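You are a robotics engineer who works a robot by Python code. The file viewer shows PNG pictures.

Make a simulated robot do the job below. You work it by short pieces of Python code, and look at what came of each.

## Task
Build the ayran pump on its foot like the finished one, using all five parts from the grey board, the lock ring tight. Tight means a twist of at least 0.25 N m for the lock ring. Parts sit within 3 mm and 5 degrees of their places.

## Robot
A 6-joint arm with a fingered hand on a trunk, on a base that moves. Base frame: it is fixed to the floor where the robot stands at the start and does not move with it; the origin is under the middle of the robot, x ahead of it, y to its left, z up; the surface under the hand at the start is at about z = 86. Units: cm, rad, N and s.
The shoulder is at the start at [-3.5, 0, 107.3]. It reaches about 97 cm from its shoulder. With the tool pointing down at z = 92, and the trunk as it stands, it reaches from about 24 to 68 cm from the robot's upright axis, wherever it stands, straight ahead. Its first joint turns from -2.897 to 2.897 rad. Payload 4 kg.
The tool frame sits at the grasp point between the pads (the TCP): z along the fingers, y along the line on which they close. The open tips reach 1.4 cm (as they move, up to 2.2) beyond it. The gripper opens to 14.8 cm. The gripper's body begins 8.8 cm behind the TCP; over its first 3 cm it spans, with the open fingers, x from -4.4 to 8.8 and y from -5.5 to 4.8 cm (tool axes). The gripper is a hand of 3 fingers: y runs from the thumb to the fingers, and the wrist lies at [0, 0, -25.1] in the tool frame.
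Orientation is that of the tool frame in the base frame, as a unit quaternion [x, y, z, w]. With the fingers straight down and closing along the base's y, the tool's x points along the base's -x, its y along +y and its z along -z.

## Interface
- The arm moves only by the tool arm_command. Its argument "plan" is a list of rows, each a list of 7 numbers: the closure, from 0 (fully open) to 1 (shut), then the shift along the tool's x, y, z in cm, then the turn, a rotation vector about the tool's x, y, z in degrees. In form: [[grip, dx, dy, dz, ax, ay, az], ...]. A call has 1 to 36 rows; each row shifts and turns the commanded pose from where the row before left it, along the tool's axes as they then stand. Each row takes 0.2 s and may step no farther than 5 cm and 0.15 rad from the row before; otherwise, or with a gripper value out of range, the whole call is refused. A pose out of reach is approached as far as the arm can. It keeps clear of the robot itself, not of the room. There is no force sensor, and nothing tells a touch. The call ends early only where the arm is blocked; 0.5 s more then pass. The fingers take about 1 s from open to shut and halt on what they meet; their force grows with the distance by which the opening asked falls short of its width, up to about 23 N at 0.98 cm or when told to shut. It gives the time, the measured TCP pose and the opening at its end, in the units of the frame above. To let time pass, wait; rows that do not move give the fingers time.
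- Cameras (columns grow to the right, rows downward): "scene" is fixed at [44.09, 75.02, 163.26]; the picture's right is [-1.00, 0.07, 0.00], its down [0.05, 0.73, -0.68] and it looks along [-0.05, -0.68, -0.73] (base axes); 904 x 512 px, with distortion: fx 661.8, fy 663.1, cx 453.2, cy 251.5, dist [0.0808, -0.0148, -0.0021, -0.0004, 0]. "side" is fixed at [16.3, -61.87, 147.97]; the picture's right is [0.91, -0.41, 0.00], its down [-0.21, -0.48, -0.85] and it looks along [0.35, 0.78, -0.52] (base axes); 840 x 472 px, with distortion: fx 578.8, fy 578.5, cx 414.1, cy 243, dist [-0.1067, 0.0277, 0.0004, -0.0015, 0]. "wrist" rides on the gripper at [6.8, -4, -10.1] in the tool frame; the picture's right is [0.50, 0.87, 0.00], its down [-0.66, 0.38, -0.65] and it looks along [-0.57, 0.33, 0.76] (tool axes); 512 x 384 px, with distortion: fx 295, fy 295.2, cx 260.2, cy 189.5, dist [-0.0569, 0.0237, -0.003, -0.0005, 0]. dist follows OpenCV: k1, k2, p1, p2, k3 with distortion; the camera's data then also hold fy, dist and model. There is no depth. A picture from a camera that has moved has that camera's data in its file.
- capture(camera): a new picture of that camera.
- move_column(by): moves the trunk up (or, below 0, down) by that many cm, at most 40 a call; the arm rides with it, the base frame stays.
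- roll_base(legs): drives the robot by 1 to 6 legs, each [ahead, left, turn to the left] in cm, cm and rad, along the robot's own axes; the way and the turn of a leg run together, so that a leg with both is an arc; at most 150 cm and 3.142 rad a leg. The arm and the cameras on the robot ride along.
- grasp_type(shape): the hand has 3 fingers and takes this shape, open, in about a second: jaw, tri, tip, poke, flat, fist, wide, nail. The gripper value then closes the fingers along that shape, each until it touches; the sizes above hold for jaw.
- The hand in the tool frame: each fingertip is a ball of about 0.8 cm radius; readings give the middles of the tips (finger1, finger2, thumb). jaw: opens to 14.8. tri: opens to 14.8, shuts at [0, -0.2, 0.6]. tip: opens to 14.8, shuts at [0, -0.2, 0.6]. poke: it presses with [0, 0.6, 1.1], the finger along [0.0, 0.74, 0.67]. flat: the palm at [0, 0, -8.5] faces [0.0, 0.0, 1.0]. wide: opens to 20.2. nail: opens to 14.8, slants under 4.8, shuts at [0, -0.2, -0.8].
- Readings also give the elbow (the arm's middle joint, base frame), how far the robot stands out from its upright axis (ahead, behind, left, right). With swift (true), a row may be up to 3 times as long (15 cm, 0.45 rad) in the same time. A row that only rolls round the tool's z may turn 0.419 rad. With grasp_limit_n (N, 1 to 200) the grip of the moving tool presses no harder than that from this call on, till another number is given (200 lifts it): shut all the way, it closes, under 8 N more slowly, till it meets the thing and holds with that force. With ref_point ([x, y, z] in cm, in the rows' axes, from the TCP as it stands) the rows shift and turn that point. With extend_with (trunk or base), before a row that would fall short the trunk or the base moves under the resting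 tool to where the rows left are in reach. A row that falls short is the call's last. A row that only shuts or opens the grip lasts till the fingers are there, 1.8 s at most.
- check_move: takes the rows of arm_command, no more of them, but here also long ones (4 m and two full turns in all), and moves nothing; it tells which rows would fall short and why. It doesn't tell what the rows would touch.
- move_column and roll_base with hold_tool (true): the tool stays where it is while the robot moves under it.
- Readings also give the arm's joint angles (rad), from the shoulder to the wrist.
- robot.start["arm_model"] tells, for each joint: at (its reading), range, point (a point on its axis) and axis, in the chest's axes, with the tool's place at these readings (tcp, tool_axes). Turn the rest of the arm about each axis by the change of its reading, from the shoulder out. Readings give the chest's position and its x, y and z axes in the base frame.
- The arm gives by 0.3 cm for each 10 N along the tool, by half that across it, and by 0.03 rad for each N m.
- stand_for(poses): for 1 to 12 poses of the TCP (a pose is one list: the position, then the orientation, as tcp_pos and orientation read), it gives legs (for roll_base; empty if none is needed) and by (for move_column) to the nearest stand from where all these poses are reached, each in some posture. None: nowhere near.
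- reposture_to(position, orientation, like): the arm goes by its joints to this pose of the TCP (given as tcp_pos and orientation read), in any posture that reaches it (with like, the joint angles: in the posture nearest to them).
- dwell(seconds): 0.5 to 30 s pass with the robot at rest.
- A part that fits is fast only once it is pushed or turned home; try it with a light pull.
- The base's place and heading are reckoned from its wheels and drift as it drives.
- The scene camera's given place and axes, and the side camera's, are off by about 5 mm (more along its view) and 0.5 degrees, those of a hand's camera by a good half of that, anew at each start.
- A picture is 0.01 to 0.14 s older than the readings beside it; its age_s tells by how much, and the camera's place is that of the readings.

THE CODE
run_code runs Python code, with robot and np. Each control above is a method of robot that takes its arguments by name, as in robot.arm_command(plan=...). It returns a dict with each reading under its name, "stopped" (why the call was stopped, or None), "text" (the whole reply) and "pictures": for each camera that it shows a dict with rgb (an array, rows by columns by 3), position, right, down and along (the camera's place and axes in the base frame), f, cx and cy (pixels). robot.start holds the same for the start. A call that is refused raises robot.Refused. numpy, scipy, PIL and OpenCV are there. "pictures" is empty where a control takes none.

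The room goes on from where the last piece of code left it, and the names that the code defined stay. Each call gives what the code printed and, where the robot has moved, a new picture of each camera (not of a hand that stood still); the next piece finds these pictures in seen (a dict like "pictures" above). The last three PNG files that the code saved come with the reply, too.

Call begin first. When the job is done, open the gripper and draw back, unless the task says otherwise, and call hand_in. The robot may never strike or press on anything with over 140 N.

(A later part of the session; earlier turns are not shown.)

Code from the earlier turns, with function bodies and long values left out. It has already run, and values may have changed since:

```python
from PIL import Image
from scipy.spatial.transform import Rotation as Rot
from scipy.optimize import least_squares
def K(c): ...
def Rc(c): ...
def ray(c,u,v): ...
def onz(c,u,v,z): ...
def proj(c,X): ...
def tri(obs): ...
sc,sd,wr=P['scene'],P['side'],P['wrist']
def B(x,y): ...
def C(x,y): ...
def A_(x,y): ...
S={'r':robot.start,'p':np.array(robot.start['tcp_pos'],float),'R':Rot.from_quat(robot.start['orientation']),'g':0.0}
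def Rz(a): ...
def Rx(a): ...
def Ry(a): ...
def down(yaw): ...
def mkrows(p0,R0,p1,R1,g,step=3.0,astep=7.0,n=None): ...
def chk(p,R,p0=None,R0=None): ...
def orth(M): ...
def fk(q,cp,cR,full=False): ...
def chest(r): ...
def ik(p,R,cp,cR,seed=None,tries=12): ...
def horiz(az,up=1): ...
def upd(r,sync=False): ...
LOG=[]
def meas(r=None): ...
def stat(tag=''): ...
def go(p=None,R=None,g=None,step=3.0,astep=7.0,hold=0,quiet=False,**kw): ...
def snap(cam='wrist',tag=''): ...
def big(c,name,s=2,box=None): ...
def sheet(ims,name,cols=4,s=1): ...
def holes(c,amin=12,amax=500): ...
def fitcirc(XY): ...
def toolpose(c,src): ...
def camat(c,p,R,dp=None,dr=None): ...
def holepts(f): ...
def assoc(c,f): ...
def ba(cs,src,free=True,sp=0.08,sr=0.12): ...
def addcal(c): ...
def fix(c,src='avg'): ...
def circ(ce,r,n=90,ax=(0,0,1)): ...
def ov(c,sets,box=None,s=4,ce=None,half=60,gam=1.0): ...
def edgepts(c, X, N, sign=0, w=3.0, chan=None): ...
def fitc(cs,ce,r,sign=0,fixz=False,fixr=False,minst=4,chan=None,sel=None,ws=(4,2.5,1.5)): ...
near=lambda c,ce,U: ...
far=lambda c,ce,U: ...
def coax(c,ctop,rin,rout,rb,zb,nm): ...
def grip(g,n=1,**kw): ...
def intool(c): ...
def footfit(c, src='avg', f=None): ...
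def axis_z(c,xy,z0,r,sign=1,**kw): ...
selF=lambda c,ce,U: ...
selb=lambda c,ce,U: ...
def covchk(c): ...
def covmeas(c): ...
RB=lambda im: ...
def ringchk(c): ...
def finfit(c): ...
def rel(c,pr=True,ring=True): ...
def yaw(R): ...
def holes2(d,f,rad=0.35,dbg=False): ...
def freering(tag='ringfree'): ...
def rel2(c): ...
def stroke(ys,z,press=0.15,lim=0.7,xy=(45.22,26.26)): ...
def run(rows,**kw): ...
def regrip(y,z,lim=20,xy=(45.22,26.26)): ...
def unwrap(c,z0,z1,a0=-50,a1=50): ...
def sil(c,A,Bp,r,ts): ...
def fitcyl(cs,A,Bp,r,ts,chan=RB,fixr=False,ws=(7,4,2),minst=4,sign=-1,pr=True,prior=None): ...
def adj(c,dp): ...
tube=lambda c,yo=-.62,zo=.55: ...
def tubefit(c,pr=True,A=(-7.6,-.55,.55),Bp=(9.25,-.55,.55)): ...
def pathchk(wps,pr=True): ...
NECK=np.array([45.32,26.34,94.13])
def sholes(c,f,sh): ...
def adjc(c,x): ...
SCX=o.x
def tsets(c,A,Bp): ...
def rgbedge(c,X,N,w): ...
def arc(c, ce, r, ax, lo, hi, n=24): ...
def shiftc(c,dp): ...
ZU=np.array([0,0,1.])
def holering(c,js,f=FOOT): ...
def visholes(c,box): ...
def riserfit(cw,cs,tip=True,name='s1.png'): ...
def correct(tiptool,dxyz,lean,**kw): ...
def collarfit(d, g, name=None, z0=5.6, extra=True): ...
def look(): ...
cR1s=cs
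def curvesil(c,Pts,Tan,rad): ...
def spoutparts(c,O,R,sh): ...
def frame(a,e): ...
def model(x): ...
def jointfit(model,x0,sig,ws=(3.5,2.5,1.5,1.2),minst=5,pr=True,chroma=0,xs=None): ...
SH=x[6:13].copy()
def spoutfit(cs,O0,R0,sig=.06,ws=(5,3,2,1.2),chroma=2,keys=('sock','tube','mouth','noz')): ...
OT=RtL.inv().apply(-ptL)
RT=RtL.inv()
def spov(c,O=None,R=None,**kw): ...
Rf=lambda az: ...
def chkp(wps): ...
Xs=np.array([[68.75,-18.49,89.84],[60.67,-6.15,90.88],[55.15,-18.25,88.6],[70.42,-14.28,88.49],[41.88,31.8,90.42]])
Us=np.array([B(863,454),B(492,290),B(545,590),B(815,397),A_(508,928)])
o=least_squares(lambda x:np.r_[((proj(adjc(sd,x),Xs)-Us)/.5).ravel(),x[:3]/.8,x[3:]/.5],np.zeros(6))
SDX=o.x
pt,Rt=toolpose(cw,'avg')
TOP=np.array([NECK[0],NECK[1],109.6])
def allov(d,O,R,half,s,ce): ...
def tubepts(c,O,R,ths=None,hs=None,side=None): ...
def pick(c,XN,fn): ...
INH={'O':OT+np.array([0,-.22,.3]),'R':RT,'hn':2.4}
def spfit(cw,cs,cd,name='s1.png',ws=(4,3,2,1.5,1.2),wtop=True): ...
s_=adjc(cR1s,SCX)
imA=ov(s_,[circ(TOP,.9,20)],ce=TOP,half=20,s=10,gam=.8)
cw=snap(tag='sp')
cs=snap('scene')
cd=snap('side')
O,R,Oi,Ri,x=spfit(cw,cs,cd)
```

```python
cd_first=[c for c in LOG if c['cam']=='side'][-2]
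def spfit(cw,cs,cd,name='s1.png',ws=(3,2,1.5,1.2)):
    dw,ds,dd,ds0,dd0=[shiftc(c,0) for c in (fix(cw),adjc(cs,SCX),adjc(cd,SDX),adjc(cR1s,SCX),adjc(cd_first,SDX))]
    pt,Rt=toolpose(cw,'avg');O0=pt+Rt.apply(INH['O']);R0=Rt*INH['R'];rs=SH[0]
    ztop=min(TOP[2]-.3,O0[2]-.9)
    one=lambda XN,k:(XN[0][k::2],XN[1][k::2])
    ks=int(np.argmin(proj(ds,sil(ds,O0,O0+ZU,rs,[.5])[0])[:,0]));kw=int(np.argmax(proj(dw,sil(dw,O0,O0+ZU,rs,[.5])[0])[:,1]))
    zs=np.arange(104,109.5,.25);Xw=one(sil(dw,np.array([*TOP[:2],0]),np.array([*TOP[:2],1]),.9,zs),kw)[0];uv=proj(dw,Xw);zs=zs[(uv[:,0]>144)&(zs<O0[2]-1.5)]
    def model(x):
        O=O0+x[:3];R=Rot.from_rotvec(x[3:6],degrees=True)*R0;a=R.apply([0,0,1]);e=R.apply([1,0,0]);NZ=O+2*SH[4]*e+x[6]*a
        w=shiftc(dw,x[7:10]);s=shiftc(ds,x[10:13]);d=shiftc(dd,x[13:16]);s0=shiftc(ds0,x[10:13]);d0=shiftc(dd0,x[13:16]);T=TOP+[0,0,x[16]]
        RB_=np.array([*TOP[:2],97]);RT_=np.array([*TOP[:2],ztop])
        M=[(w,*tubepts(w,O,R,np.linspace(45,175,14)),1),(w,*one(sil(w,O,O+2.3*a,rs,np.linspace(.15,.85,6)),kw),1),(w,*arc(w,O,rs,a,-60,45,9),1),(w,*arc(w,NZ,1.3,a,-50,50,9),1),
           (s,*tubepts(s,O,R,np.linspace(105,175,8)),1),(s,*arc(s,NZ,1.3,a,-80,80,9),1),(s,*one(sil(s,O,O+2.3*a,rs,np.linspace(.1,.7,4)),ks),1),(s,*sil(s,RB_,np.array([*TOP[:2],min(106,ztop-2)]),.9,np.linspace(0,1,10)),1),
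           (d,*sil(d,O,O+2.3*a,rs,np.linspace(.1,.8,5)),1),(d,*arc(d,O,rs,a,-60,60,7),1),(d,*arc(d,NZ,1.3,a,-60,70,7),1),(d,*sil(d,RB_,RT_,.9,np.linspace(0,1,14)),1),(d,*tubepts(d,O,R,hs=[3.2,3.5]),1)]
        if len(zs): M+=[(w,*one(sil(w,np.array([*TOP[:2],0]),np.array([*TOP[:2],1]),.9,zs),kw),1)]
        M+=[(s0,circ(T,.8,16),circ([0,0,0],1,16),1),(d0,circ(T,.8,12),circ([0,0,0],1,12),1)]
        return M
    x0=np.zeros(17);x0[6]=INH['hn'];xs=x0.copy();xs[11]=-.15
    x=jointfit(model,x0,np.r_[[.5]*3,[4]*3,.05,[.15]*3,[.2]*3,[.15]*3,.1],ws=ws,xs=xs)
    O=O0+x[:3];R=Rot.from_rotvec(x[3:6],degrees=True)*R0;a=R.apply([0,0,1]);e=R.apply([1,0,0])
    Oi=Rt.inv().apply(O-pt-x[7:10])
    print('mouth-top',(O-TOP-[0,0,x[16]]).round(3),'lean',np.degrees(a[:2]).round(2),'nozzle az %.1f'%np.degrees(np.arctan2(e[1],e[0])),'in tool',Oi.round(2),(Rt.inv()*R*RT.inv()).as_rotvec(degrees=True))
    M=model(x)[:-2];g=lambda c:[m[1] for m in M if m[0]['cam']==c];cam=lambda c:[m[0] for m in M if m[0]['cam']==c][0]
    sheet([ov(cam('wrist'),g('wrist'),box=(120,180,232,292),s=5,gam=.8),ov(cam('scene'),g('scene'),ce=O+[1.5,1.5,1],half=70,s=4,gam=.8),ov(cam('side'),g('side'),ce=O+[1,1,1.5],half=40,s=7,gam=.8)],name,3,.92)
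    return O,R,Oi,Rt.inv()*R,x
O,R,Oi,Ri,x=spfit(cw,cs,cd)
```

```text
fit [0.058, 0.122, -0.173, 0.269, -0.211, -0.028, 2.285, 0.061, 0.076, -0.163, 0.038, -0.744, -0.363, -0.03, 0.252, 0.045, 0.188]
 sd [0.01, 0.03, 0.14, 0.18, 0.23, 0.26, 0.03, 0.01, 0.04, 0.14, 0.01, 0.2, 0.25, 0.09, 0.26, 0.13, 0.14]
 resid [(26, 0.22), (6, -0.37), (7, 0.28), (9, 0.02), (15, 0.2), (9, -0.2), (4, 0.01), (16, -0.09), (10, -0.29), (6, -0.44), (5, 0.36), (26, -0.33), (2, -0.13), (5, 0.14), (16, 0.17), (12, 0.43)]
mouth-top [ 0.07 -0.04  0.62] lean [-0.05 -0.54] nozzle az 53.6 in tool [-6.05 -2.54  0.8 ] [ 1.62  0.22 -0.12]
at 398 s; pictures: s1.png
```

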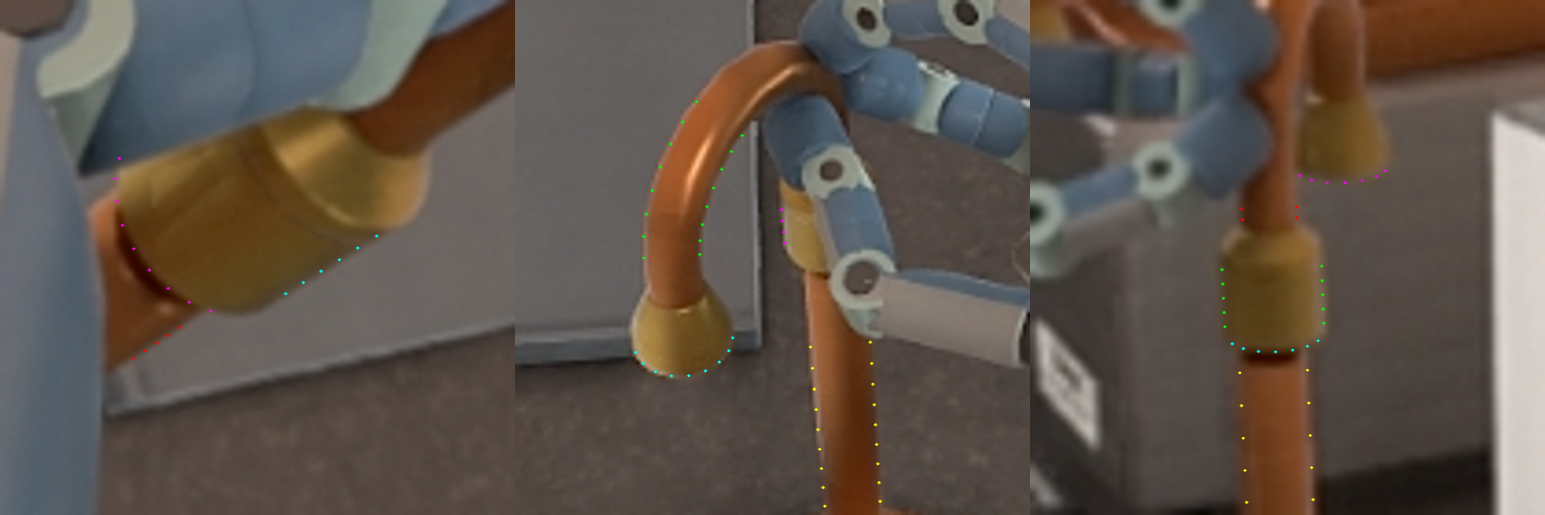

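```python
INH.update(O=Oi,R=Ri)
sdF=[c for c in LOG if c['cam']=='side'];print(len(sdF))
dF=shiftc(adjc(sd,SDX),0);sF=shiftc(adjc(cR1s,SCX),[0.02,-.2,0])
O0=np.array([39.6,51.9,108.0]);R0=frame([0,0,1],[1,0.03,0])
P_=spoutparts(dF,O0,R0,SH);Q_=spoutparts(sF,O0,R0,SH)
sheet([ov(dF,[P_[k][0] for k in P_]+[circ([39.6,51.9,94.3],1.68,20),circ([39.6,51.9,91.1],2.98,30)],box=(240,65,380,225),s=5,gam=.8),ov(sF,[Q_[k][0] for k in Q_],box=(370,352,510,512),s=5,gam=.8)],'s1.png',2)
```

```text
8
at 398 s; pictures: s1.png
```

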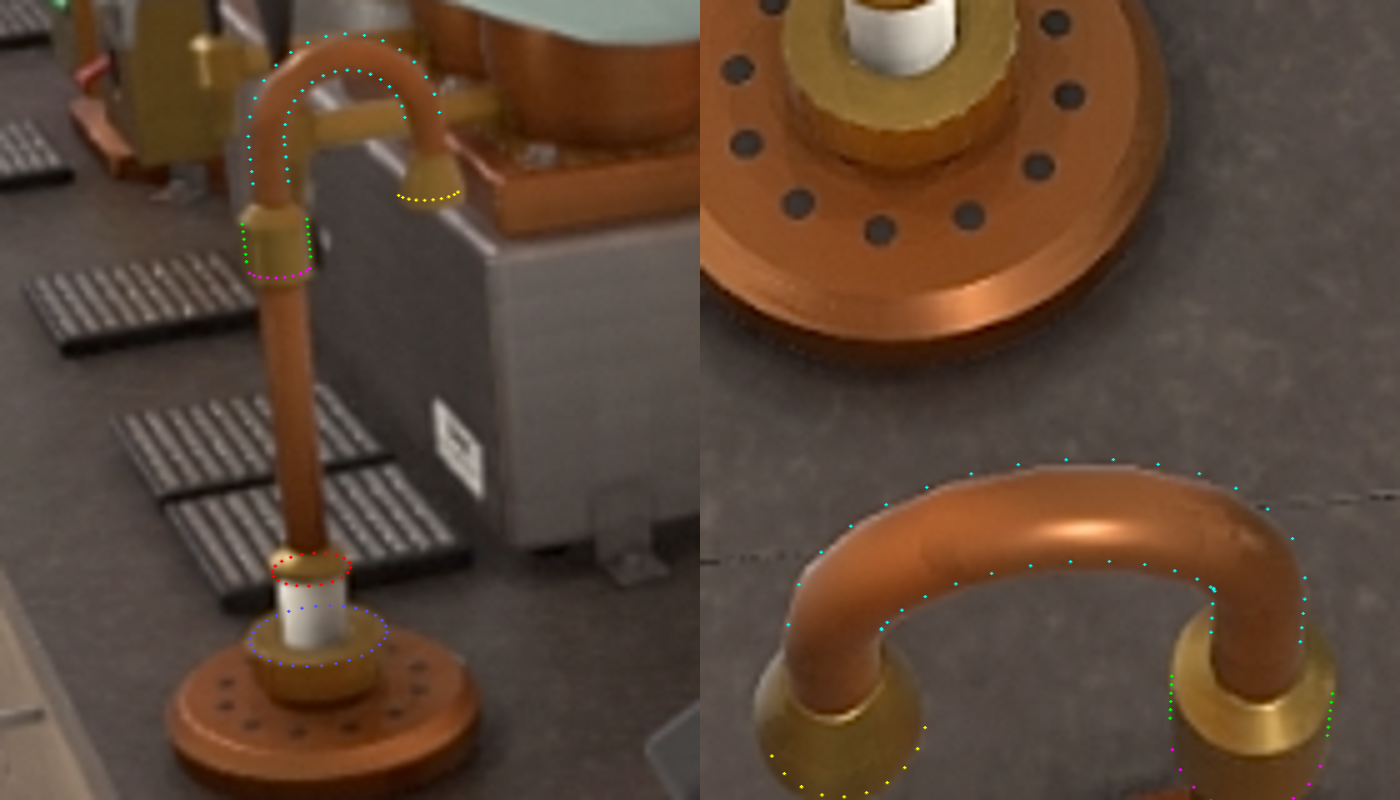

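```python
correct(Oi,[-.06,.04,-.45],[0,-.3],step=.25,hold=2)
cw=snap(tag='sp');cs=snap('scene');cd=snap('side')
O,R,Oi2,Ri2,x=spfit(cw,cs,cd,'s1.png')
d=(O-TOP)[:2]
if np.linalg.norm(d)<.2:
    correct(Oi,[-d[0]*.8,-d[1]*.8,-.6],[0,0],step=.2,hold=2)
    cw=snap(tag='sp');cs=snap('scene');cd=snap('side');print(S['r']['fingertips'])
    O,R,Oi2,Ri2,x=spfit(cw,cs,cd,'s2.png')
```

```text
tcp [ 44.38  26.64 116.6 ] err [-0.12 -0.    0.06] rot err(base,deg) [0.57 0.12 0.08] w 2.04 q [-1.12  0.28  0.    2.11 -1.5   1.82 -2.56] t 398.5
fit [0.017, -0.025, -0.161, 0.191, 0.465, -0.228, 2.28, 0.057, -0.038, -0.155, 0.032, -0.46, -0.114, -0.05, 0.213, 0.016, 0.131]
 sd [0.01, 0.03, 0.12, 0.19, 0.23, 0.26, 0.03, 0.01, 0.04, 0.12, 0.01, 0.17, 0.19, 0.08, 0.24, 0.12, 0.12]
 resid [(26, 0.19), (6, -0.39), (7, 0.33), (8, -0.05), (14, 0.12), (7, -0.38), (4, -0.07), (17, -0.04), (10, -0.3), (4, -0.27), (6, 0.01), (25, -0.31), (3, 0.23), (6, 0.09), (16, 0.11), (12, 0.41)]
mouth-top [-0.08  0.1   0.17] lean [ 0.42 -0.72] nozzle az 53.4 in tool [-6.06 -2.52  0.76] [ 1.56 -0.32 -0.25]
 tcp [ 44.39  26.6  115.99] err [-0.17  0.03  0.05] rot err(base,deg) [0.21 0.07 0.13] w 2.04 q [-1.12  0.29  0.    2.12 -1.5   1.82 -2.55] t 399.9
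[[1.01, 0.49, 0.35], [-0.9, 0.56, 0.31], [0.02, -1.47, 0.43]]
fit [0.062, -0.139, -0.364, 0.17, 0.66, -0.058, 2.305, 0.118, -0.149, -0.367, 0.031, -0.613, -0.291, -0.046, 0.15, 0.105, 0.139]
 sd [0.01, 0.04, 0.15, 0.17, 0.22, 0.28, 0.03, 0.01, 0.04, 0.15, 0.01, 0.21, 0.25, 0.07, 0.21, 0.15, 0.15]
 resid [(26, 0.17), (6, -0.24), (9, 0.33), (8, -0.09), (16, 0.23), (9, -0.15), (4, 0.17), (14, -0.09), (10, -0.26), (5, -0.49), (3, 0.78), (25, -0.36), (4, 0.48), (6, 0.0), (16, 0.15), (12, 0.44)]
mouth-top [ 0.05 -0.08 -0.57] lean [ 0.46 -0.32] nozzle az 53.6 in tool [-6.06 -2.51  0.75] [ 1.78 -0.39 -0.38]
at 400 s; pictures: scene, wrist, side, s1.png, s2.png
```

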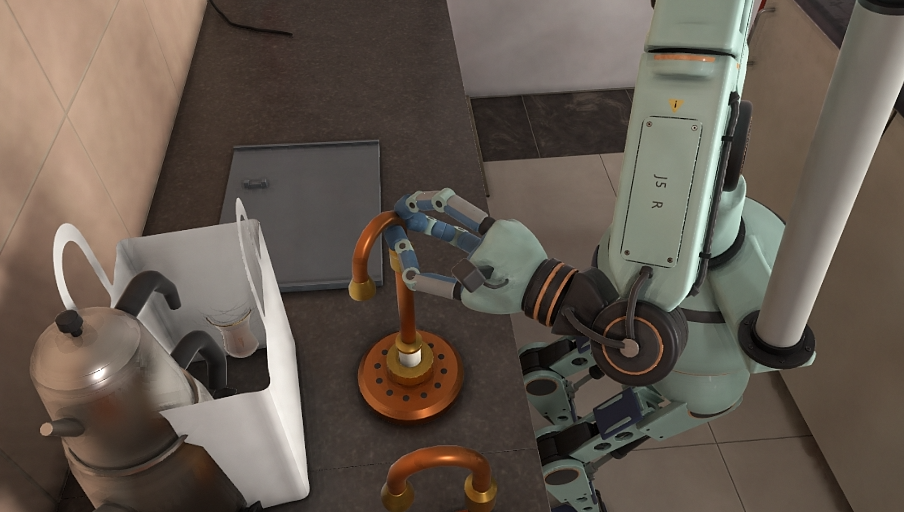

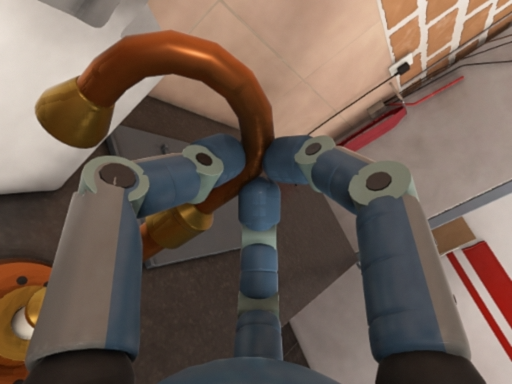

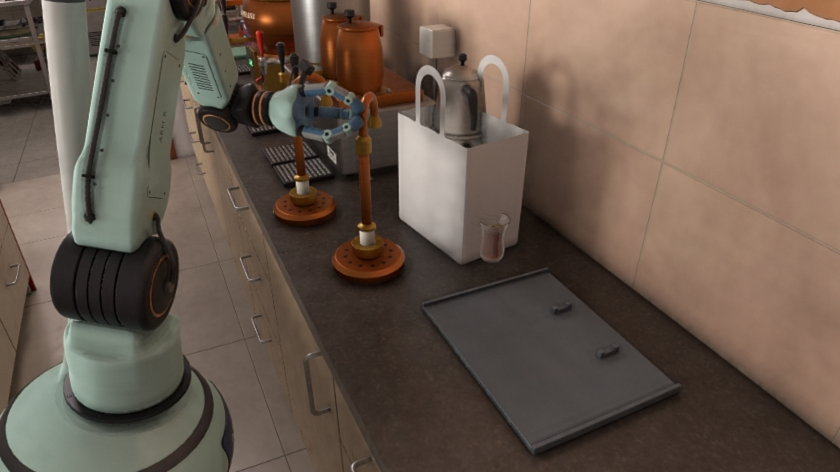

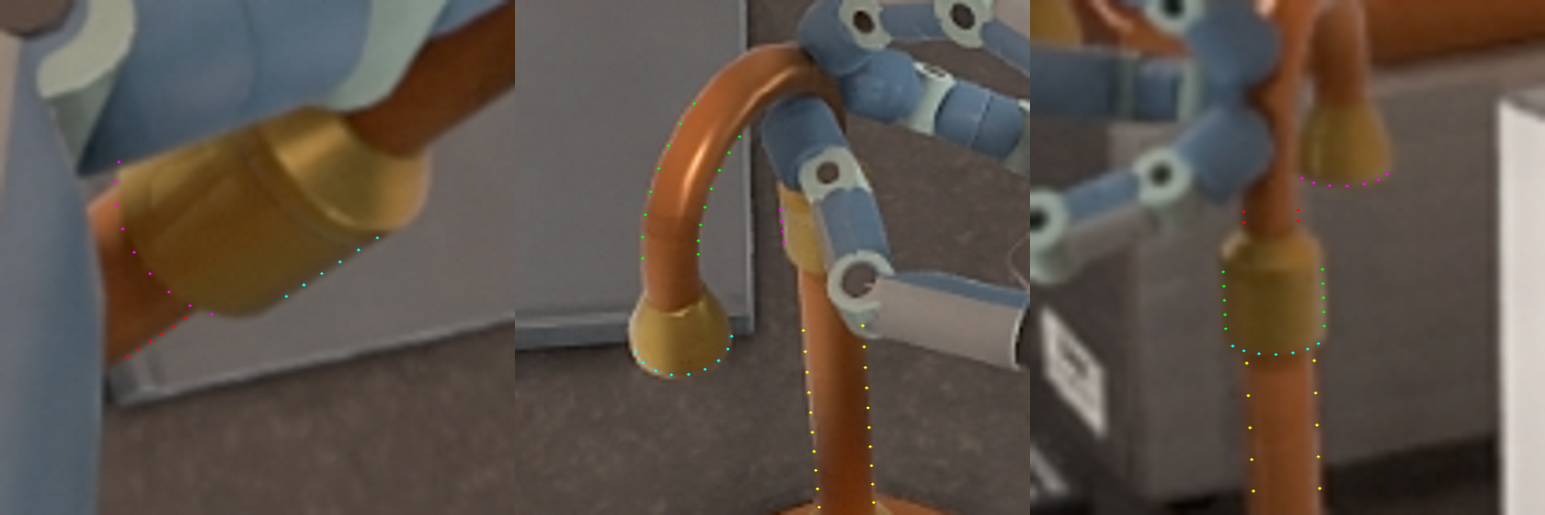

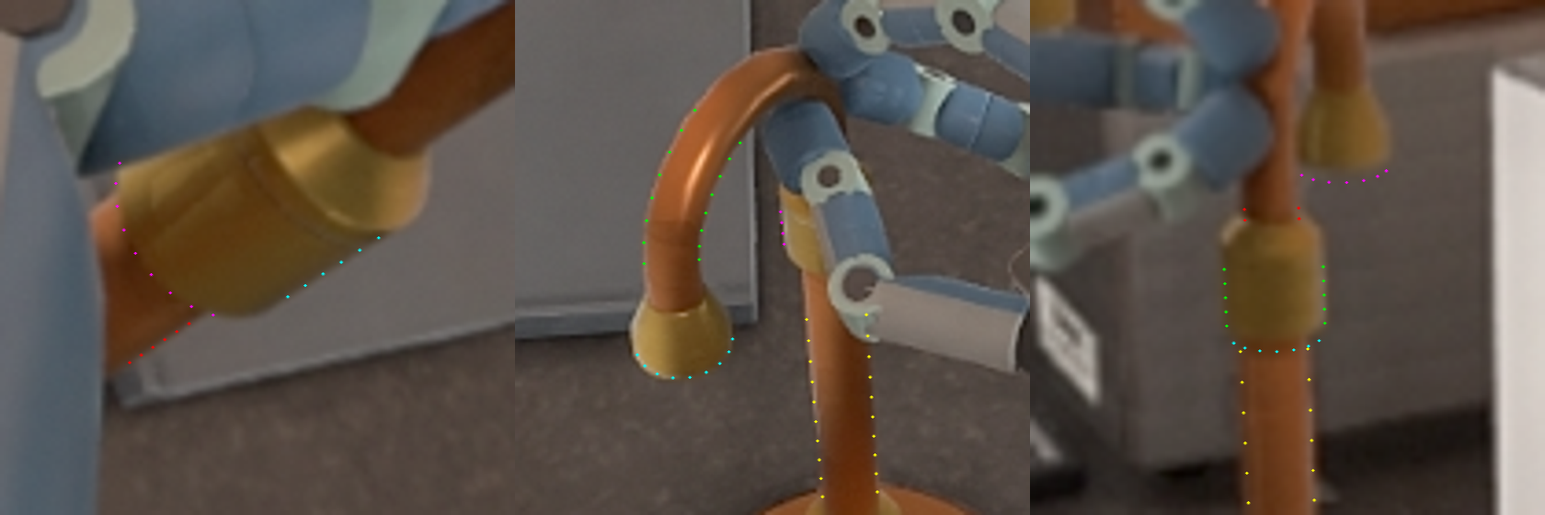

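```python
for i in range(2):
    correct(Oi,[0,0,-.42],[0.1,-.1],step=.2,hold=2)
cw=snap(tag='sp');cs=snap('scene');cd=snap('side');print(S['r']['fingertips'])
O,R,Oi2,Ri2,x=spfit(cw,cs,cd,'s1.png')
```

```text
tcp [ 44.49  26.72 115.61] err [-0.06  0.14  0.09] rot err(base,deg) [0.19 0.11 0.04] w 2.04 q [-1.12  0.3   0.    2.12 -1.5   1.82 -2.54] t 401.1
 tcp [ 44.47  26.67 115.14] err [-0.07  0.08  0.04] rot err(base,deg) [0.29 0.21 0.04] w 2.04 q [-1.11  0.31  0.    2.12 -1.5   1.82 -2.53] t 402.2
[[1.01, 0.49, 0.35], [-0.9, 0.56, 0.31], [0.06, -1.6, 0.41]]
fit [0.012, -0.0, -0.103, -0.066, 0.093, -0.449, 2.271, 0.031, -0.003, -0.108, 0.035, -0.673, -0.32, -0.056, 0.188, 0.022, 0.154]
 sd [0.01, 0.03, 0.12, 0.16, 0.21, 0.23, 0.03, 0.01, 0.04, 0.12, 0.01, 0.19, 0.23, 0.07, 0.22, 0.12, 0.12]
 resid [(26, 0.2), (6, -0.3), (8, 0.19), (8, 0.04), (15, 0.08), (9, -0.1), (4, 0.11), (15, -0.06), (10, -0.2), (5, -0.17), (7, 0.2), (26, -0.41), (2, -0.06), (6, 0.1), (16, 0.15), (12, 0.42)]
mouth-top [ 0.02  0.05 -1.24] lean [-0.11 -0.01] nozzle az 53.2 in tool [-6.05 -2.53  0.78] [ 1.21  0.03 -0.23]
at 402 s; pictures: scene, wrist, side, s1.png
```

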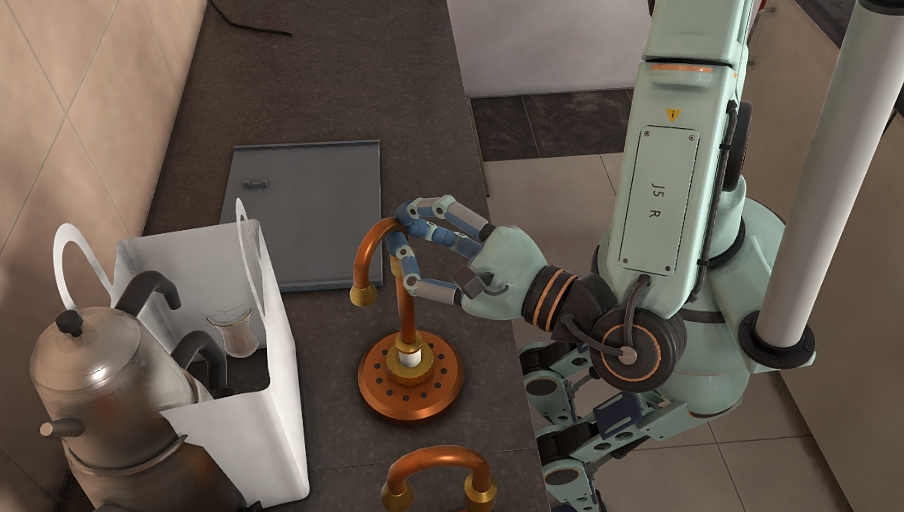

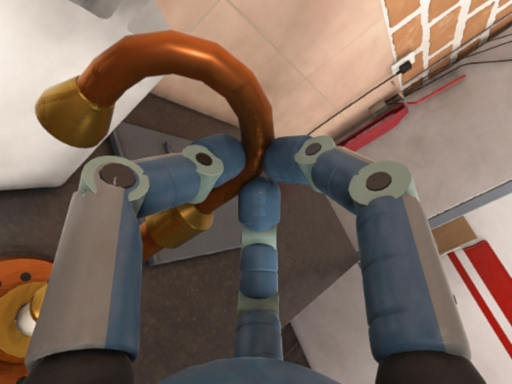

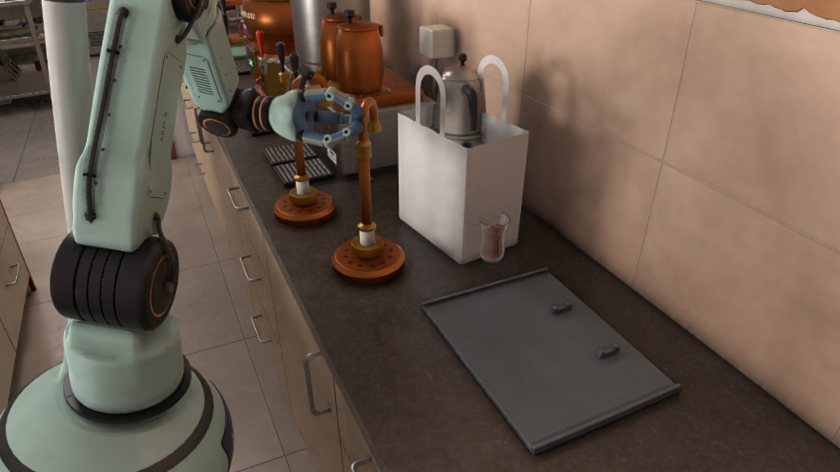

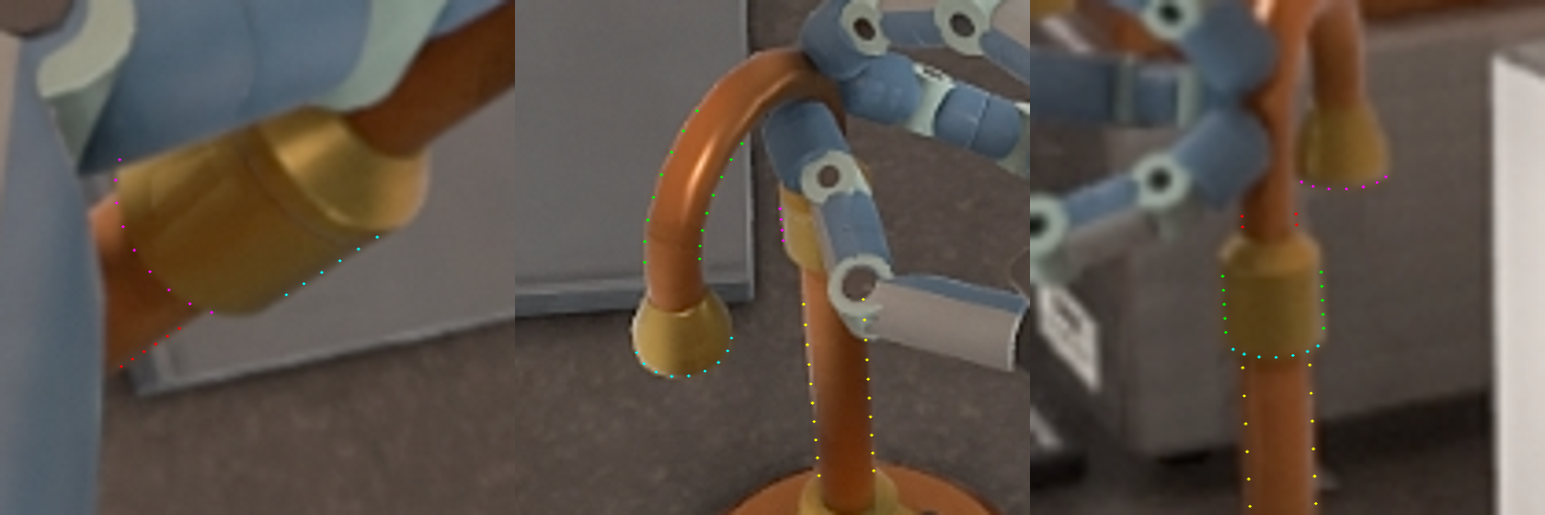

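```python
grip(0.95,2,grasp_limit_n=6)
grip(0.8,2);grip(0.73,2)
cw=snap(tag='sp');cs=snap('scene');cd=snap('side')
sheet([ov(cw,[],box=(20,10,300,290),s=2,gam=.8),ov(adjc(cs,SCX),[],ce=O+[1.5,1.5,1],half=70,s=4,gam=.8),ov(adjc(cd,SDX),[],ce=O+[1,1,1.5],half=40,s=7,gam=.8)],'s1.png',3,.92)
```

```text
g 0.95 w 2.1 [[1.1, 0.61, 0.27], [-1.14, 0.7, 0.39], [0.02, -1.62, 0.57]]
g 0.8 w 2.92 [[1.45, 0.83, 0.47], [-1.39, 0.86, 0.46], [-0.03, -2.07, 0.55]]
g 0.73 w 4.13 [[2.42, 1.37, 0.69], [-2.29, 1.4, 0.59], [0.04, -2.84, 0.62]]
at 405 s; pictures: scene, wrist, side, s1.png
```

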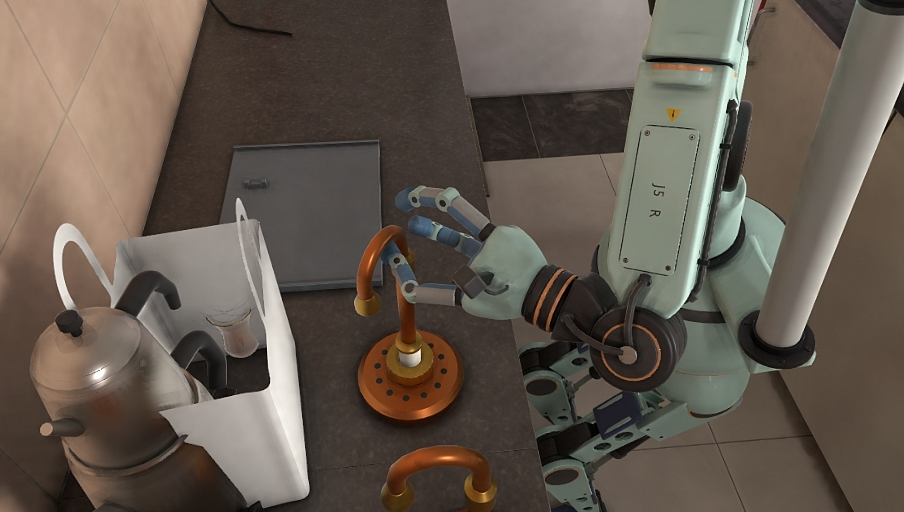

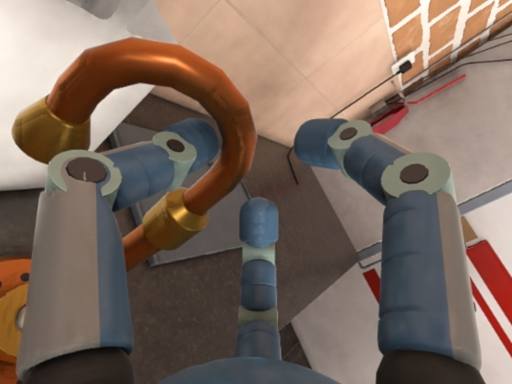

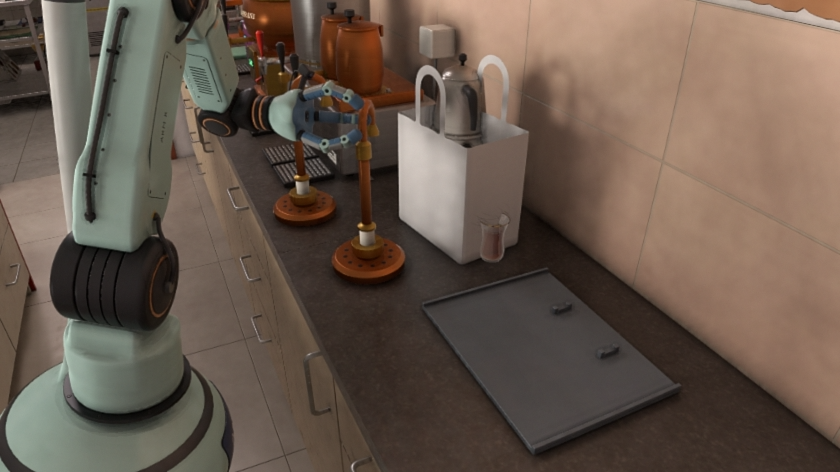

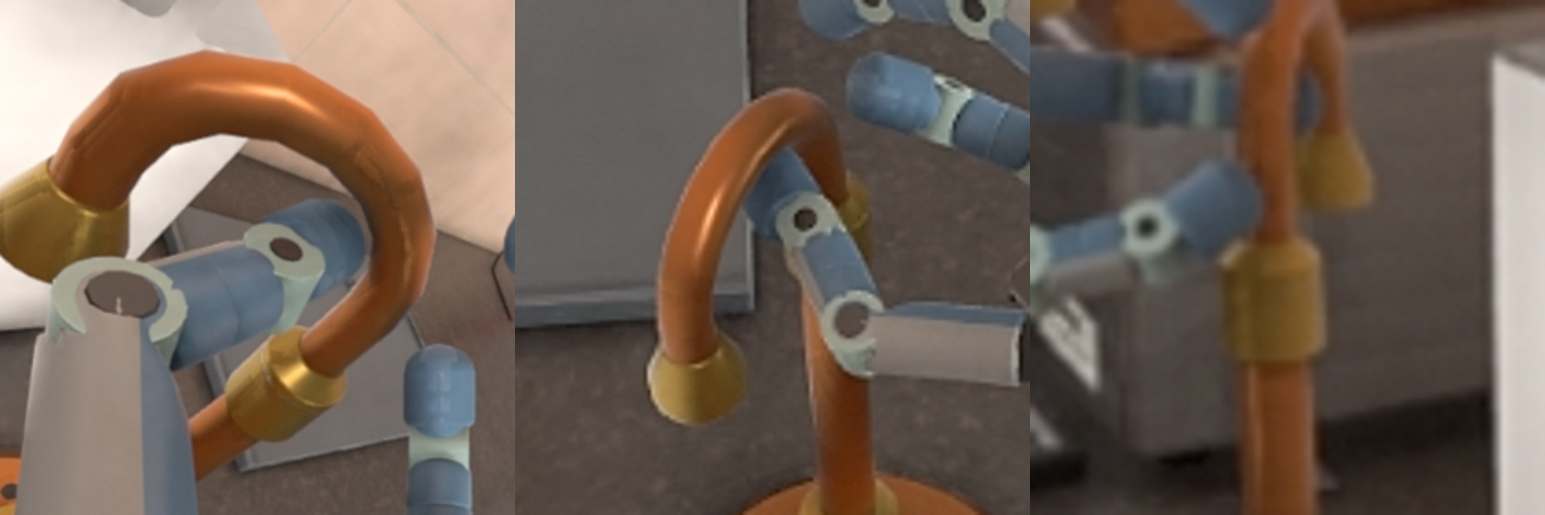

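```python
grip(0.66,3)
r=robot.dwell(seconds=2);S['r']=r
cw2=snap(tag='sp');cs2=snap('scene');cd2=snap('side')
sheet([ov(cw2,[],box=(20,10,300,290),s=2,gam=.8),ov(adjc(cs2,SCX),[],ce=O+[1.5,1.5,1],half=70,s=4,gam=.8),ov(adjc(cd2,SDX),[],ce=O+[1,1,1.5],half=40,s=7,gam=.8)],'s1.png',3,.92)
back=S['p']-4.5*S['R'].apply([0,0,1])
print(chkp([(back,S['R'])]))
print(chkp([(back,S['R']),(back+[1,-1,3],Rot.from_rotvec(0.3*(down(65)*S['R'].inv()).as_rotvec())*S['R']),((43,28,122),down(65))]))
```

```text
g 0.66 w 5.13 [[2.96, 1.58, 0.56], [-2.89, 1.73, 0.59], [-0.03, -3.31, 0.63]]
(2, 'every row is in reach')
(18, 'every row is in reach')
at 408 s; pictures: scene, wrist, side, s1.png
```

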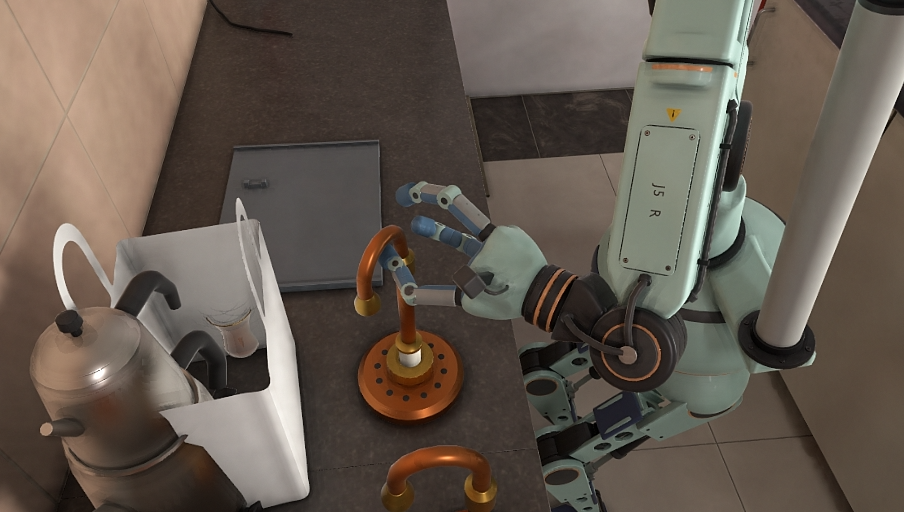

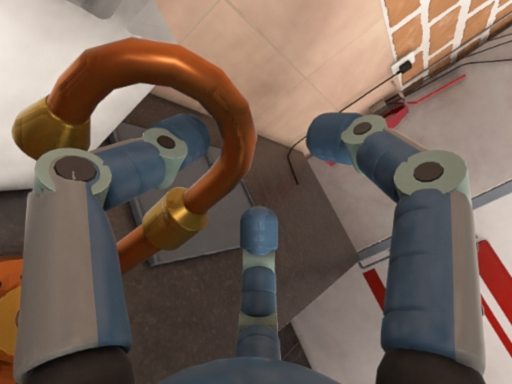

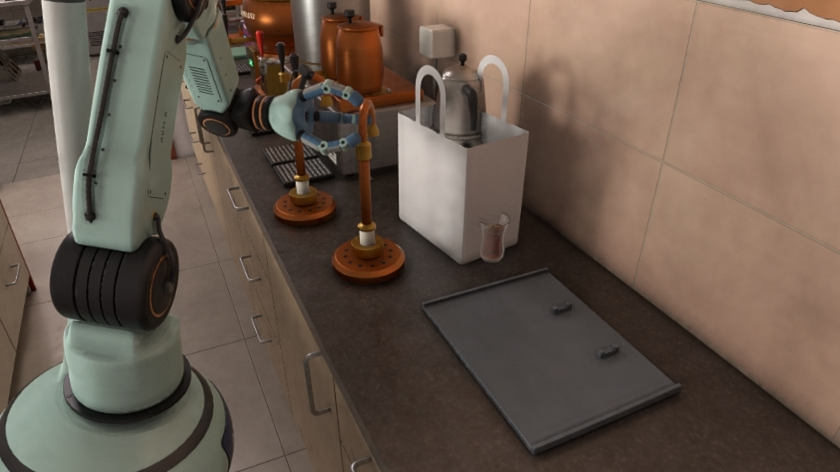

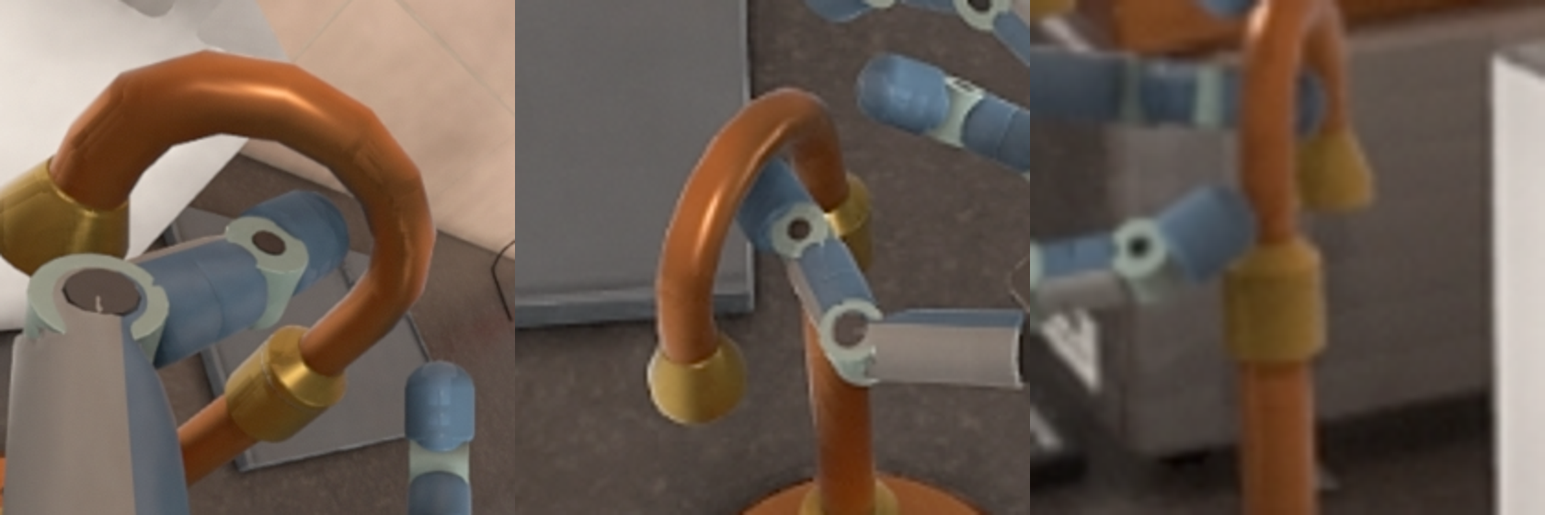

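```python
R_mid=Rot.from_rotvec(0.3*(down(65)*S['R'].inv()).as_rotvec())*S['R']
w2=[(back,S['R']),(back+[0.5,-.5,4],R_mid),((43,28,123),down(65))]
print(chkp(w2))
go(back,step=1,hold=1);cw3=snap(tag='sp');cs3=snap('scene');cd3=snap('side')
go(*w2[1],step=1.5,astep=5,quiet=True);go(*w2[2],step=2,astep=6,quiet=True)
go((44.5,27,124),down(-32),step=2,astep=7,hold=2)
cw4=snap(tag='sp');cs4_=snap('scene');cd4=snap('side')
e0=np.array([np.cos(np.radians(60)),np.sin(np.radians(60)),0])
Rg0=Rot.from_rotvec(np.radians(7)*np.cross(ZU,e0))*frame(ZU,e0);Og0=np.array([45.27,26.25,108.42])
SSH=np.array([0.03,-.45,-.15]);DSH=np.array([-.05,.17,.02])
def SCc(c): return shiftc(adjc(c,SCX),SSH)
def SDc(c): return shiftc(adjc(c,SDX),DSH)
def full(d,O,R,**kw):
    P_=spoutparts(d,O,R,SH);return ov(d,[P_[k][0] for k in P_],gam=.8,**kw)
sheet([full(fix(cw3),Og0,Rg0,box=(20,0,300,280),s=2),full(SCc(cs3),Og0,Rg0,ce=Og0+[1.5,1.5,3],half=70,s=4),full(SDc(cd4),Og0,Rg0,ce=Og0+[1,1,4],half=40,s=7),full(fix(cw4),Og0,Rg0,ce=Og0+[1,1,5],half=140,s=2),full(SCc(cs4_),Og0,Rg0,ce=Og0+[1.5,1.5,3],half=70,s=4)],'s1.png',3,.9)
```

```text
(18, 'every row is in reach')
 tcp [ 40.91  29.38 114.95] err [-0.09  0.02 -0.08] rot err(base,deg) [0.29 0.21 0.04] w 5.13 q [-1.22  0.35  0.    2.09 -1.42  1.89 -2.51] t 409.7
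 tcp [ 44.39  27.13 124.02] err [-0.11  0.13  0.02] rot err(base,deg) [ 0.11 -0.03  0.2 ] w 5.15 q [-0.59  0.03  0.    1.35 -0.09  1.63 -0.43] t 418.5
at 419 s; pictures: scene, wrist, side, s1.png
```

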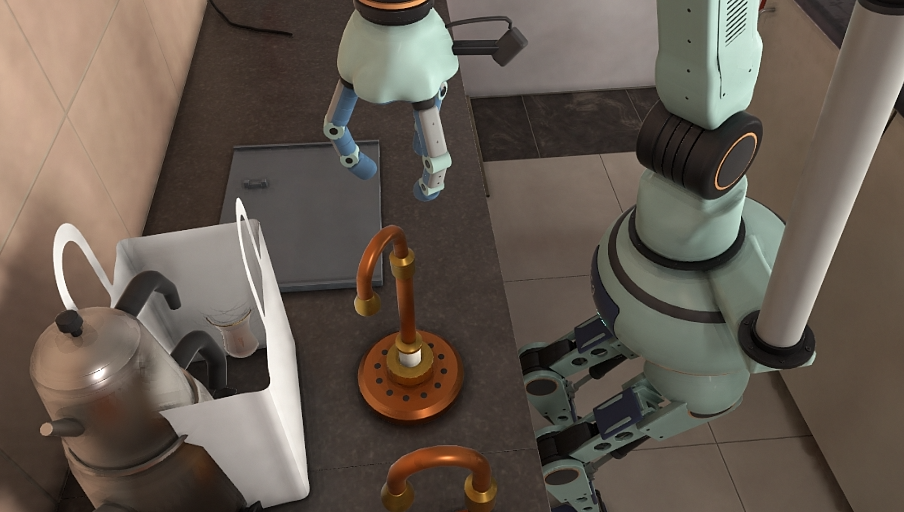

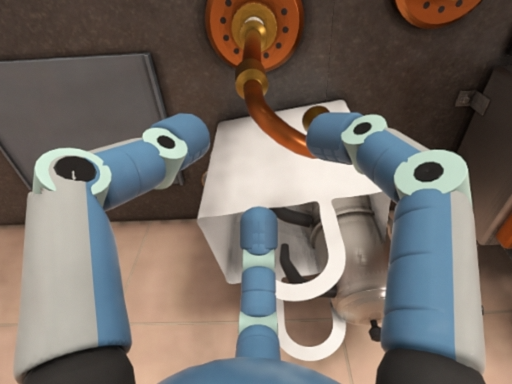

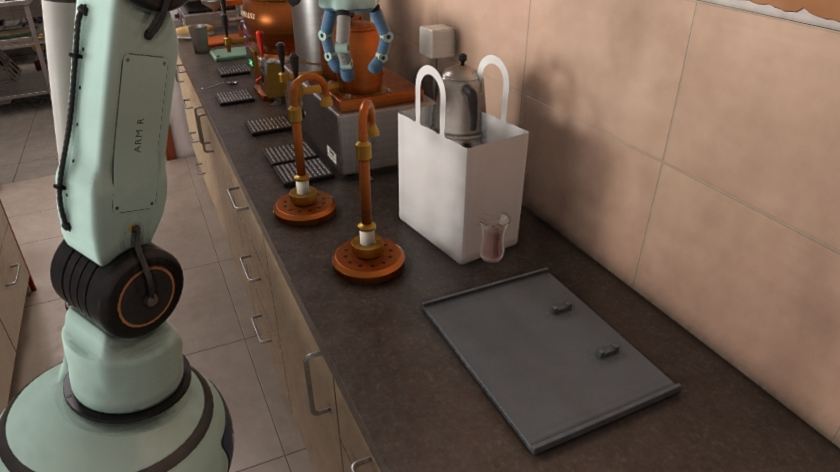

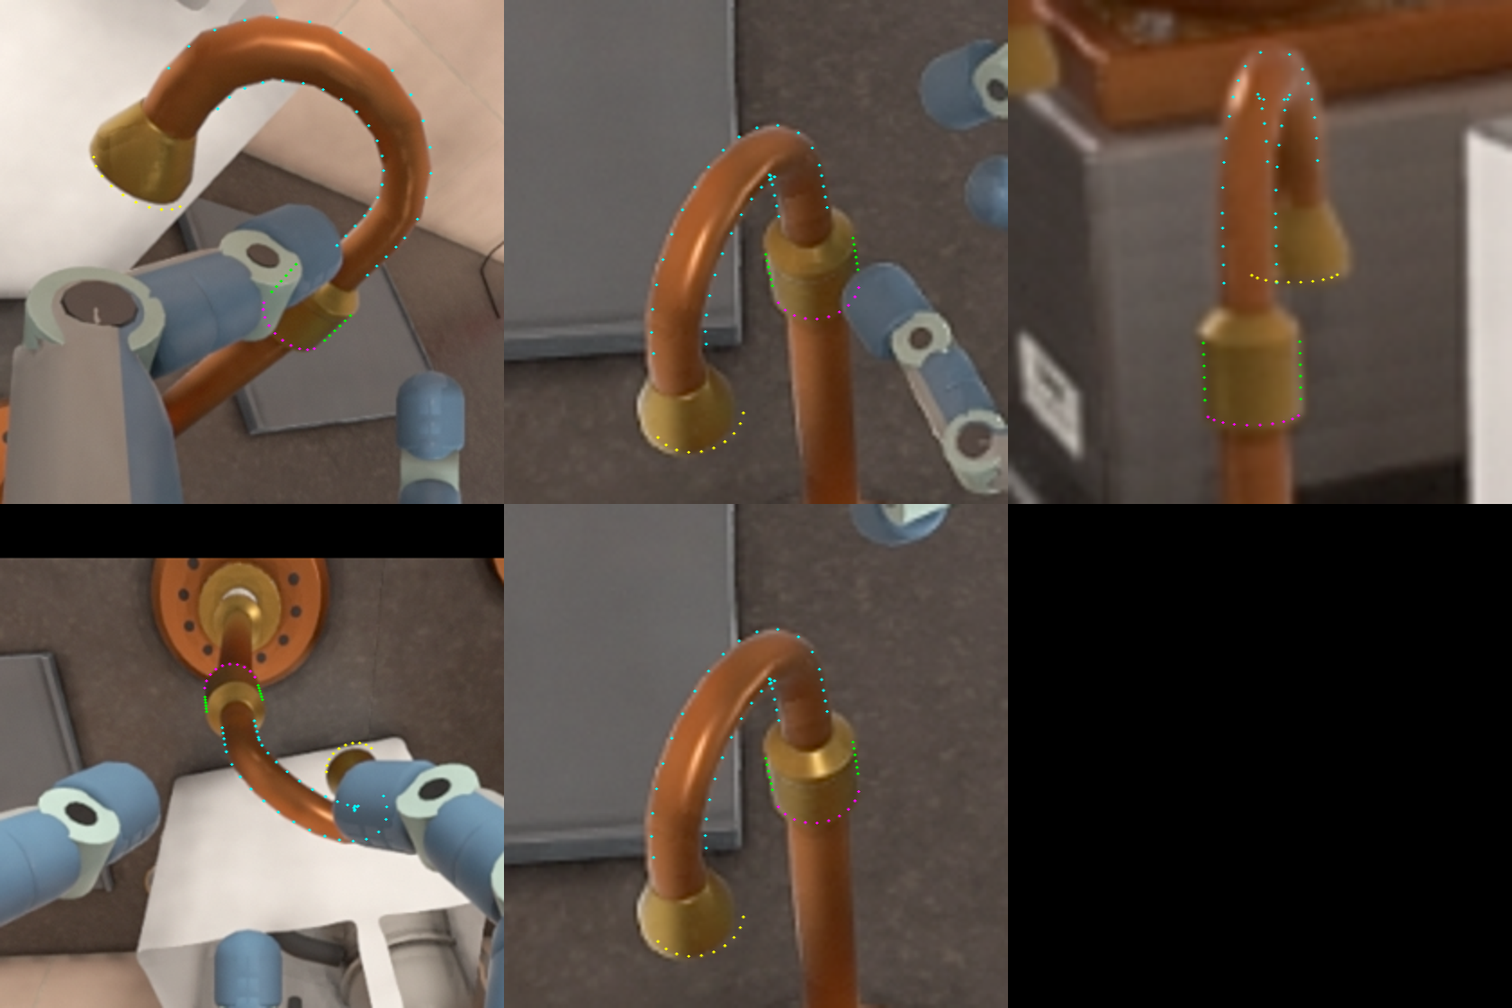

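```python
def freefit(ds,dd,O0,R0,extra=[],ws=(3,2,1.5,1.2),sig=.08):
    ds=shiftc(ds,0);dd=shiftc(dd,0);extra=[(shiftc(c,0),t) for c,t in extra]
    def model(x):
        O=O0+x[:3];R=Rot.from_rotvec(x[3:6],degrees=True)*R0;a=R.apply([0,0,1]);e=R.apply([1,0,0]);NZ=O+2*SH[4]*e+SH[5]*a
        s=shiftc(ds,x[6:9]);d=shiftc(dd,x[9:12]);rs=SH[0]
        M=[]
        for c in (s,d):
            M+=[(c,*sil(c,O,O+2.3*a,rs,np.linspace(.1,.8,5)),1),(c,*arc(c,O,rs,a,-60,60,7),1),(c,*arc(c,NZ,1.3,a,-60,70,7),1),(c,*tubepts(c,O,R,hs=[3.3,4,4.7]),1),(c,*sil(c,np.array([*TOP[:2],98]),np.array([*TOP[:2],106]),.9,np.linspace(0,1,8)),1)]
        M+=[(s,*tubepts(s,O,R,np.linspace(15,175,12)),1),(d,*tubepts(d,O,R,np.linspace(10,170,9)),.6)]
        for i,(c,t) in enumerate(extra):
            w=shiftc(c,x[12+3*i:15+3*i]);M+=[(w,*tubepts(w,O,R,t),1)]
        return M
    x=jointfit(model,np.zeros(12+3*len(extra)),np.r_[[.5]*3,[4]*3,[sig]*(6+3*len(extra))],ws=ws)
    O=O0+x[:3];R=Rot.from_rotvec(x[3:6],degrees=True)*R0;a=R.apply([0,0,1]);e=R.apply([1,0,0])
    print('mouth',O,'lean',np.degrees(a[:2]).round(2),'nozzle az %.1f'%np.degrees(np.arctan2(e[1],e[0])));return O,R
Og,Rg=freefit(SCc(cs4_),SDc(cd4),Og0,Rg0,[(fix(cw3),np.linspace(10,175,16)),(fix(cw4),np.linspace(10,75,8))])
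a=Rg.apply([0,0,1]);e=Rg.apply([1,0,0])
RG=Rot.from_matrix(np.array([np.cross(e,-a),e,-a]).T);PG=Og+a*(1.35+0.58)
print(PG,yaw(RG),chkp([(PG+12*a,RG),(PG,RG)]))
r=robot.grasp_type(shape='tri');S['r']=r;S['g']=0
go(PG+12*a,RG,g=0.6,step=1.5,hold=3,quiet=True)
go(PG+5*a,step=1.2,hold=2)
c=snap(tag='sp');cd=snap('side');cs=snap('scene')
sheet([full(fix(c),Og,Rg,box=(120,40,400,320),s=2),full(SCc(cs),Og,Rg,ce=Og+[1.5,1.5,5],half=70,s=4),full(SDc(cd),Og,Rg,ce=Og+[1,1,6],half=40,s=7)],'s1.png',3,.9)
```

```text
fit [0.037, 0.066, -0.099, 0.374, -1.385, -2.181, -0.018, -0.081, -0.051, -0.019, 0.041, -0.013, -0.032, -0.009, 0.039, -0.074, 0.008, 0.025]
 sd [0.02, 0.06, 0.07, 0.47, 0.21, 0.2, 0.01, 0.09, 0.08, 0.03, 0.09, 0.06, 0.04, 0.05, 0.06, 0.06, 0.05, 0.08]
 resid [(9, 0.25), (4, 0.01), (6, -0.25), (5, -0.31), (13, -0.2), (10, -0.33), (5, -0.25), (5, 0.07), (5, -0.51), (14, -0.33), (21, -0.08), (13, -0.35), (30, 0.19), (16, 0.17)]
mouth [ 45.31  26.32 108.32] lean [2.34 5.56] nozzle az 57.7
[ 45.39  26.5  110.24] -32.128354769106934 (4, 'every row is in reach')
 tcp [ 45.5   27.07 115.16] err [-0.09  0.08 -0.05] rot err(base,deg) [0.47 0.22 0.14] w 6.02 q [-0.59  0.1   0.    1.51 -0.15  1.48 -0.4 ] t 422.8
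at 423 s; pictures: scene, wrist, side, s1.png
```

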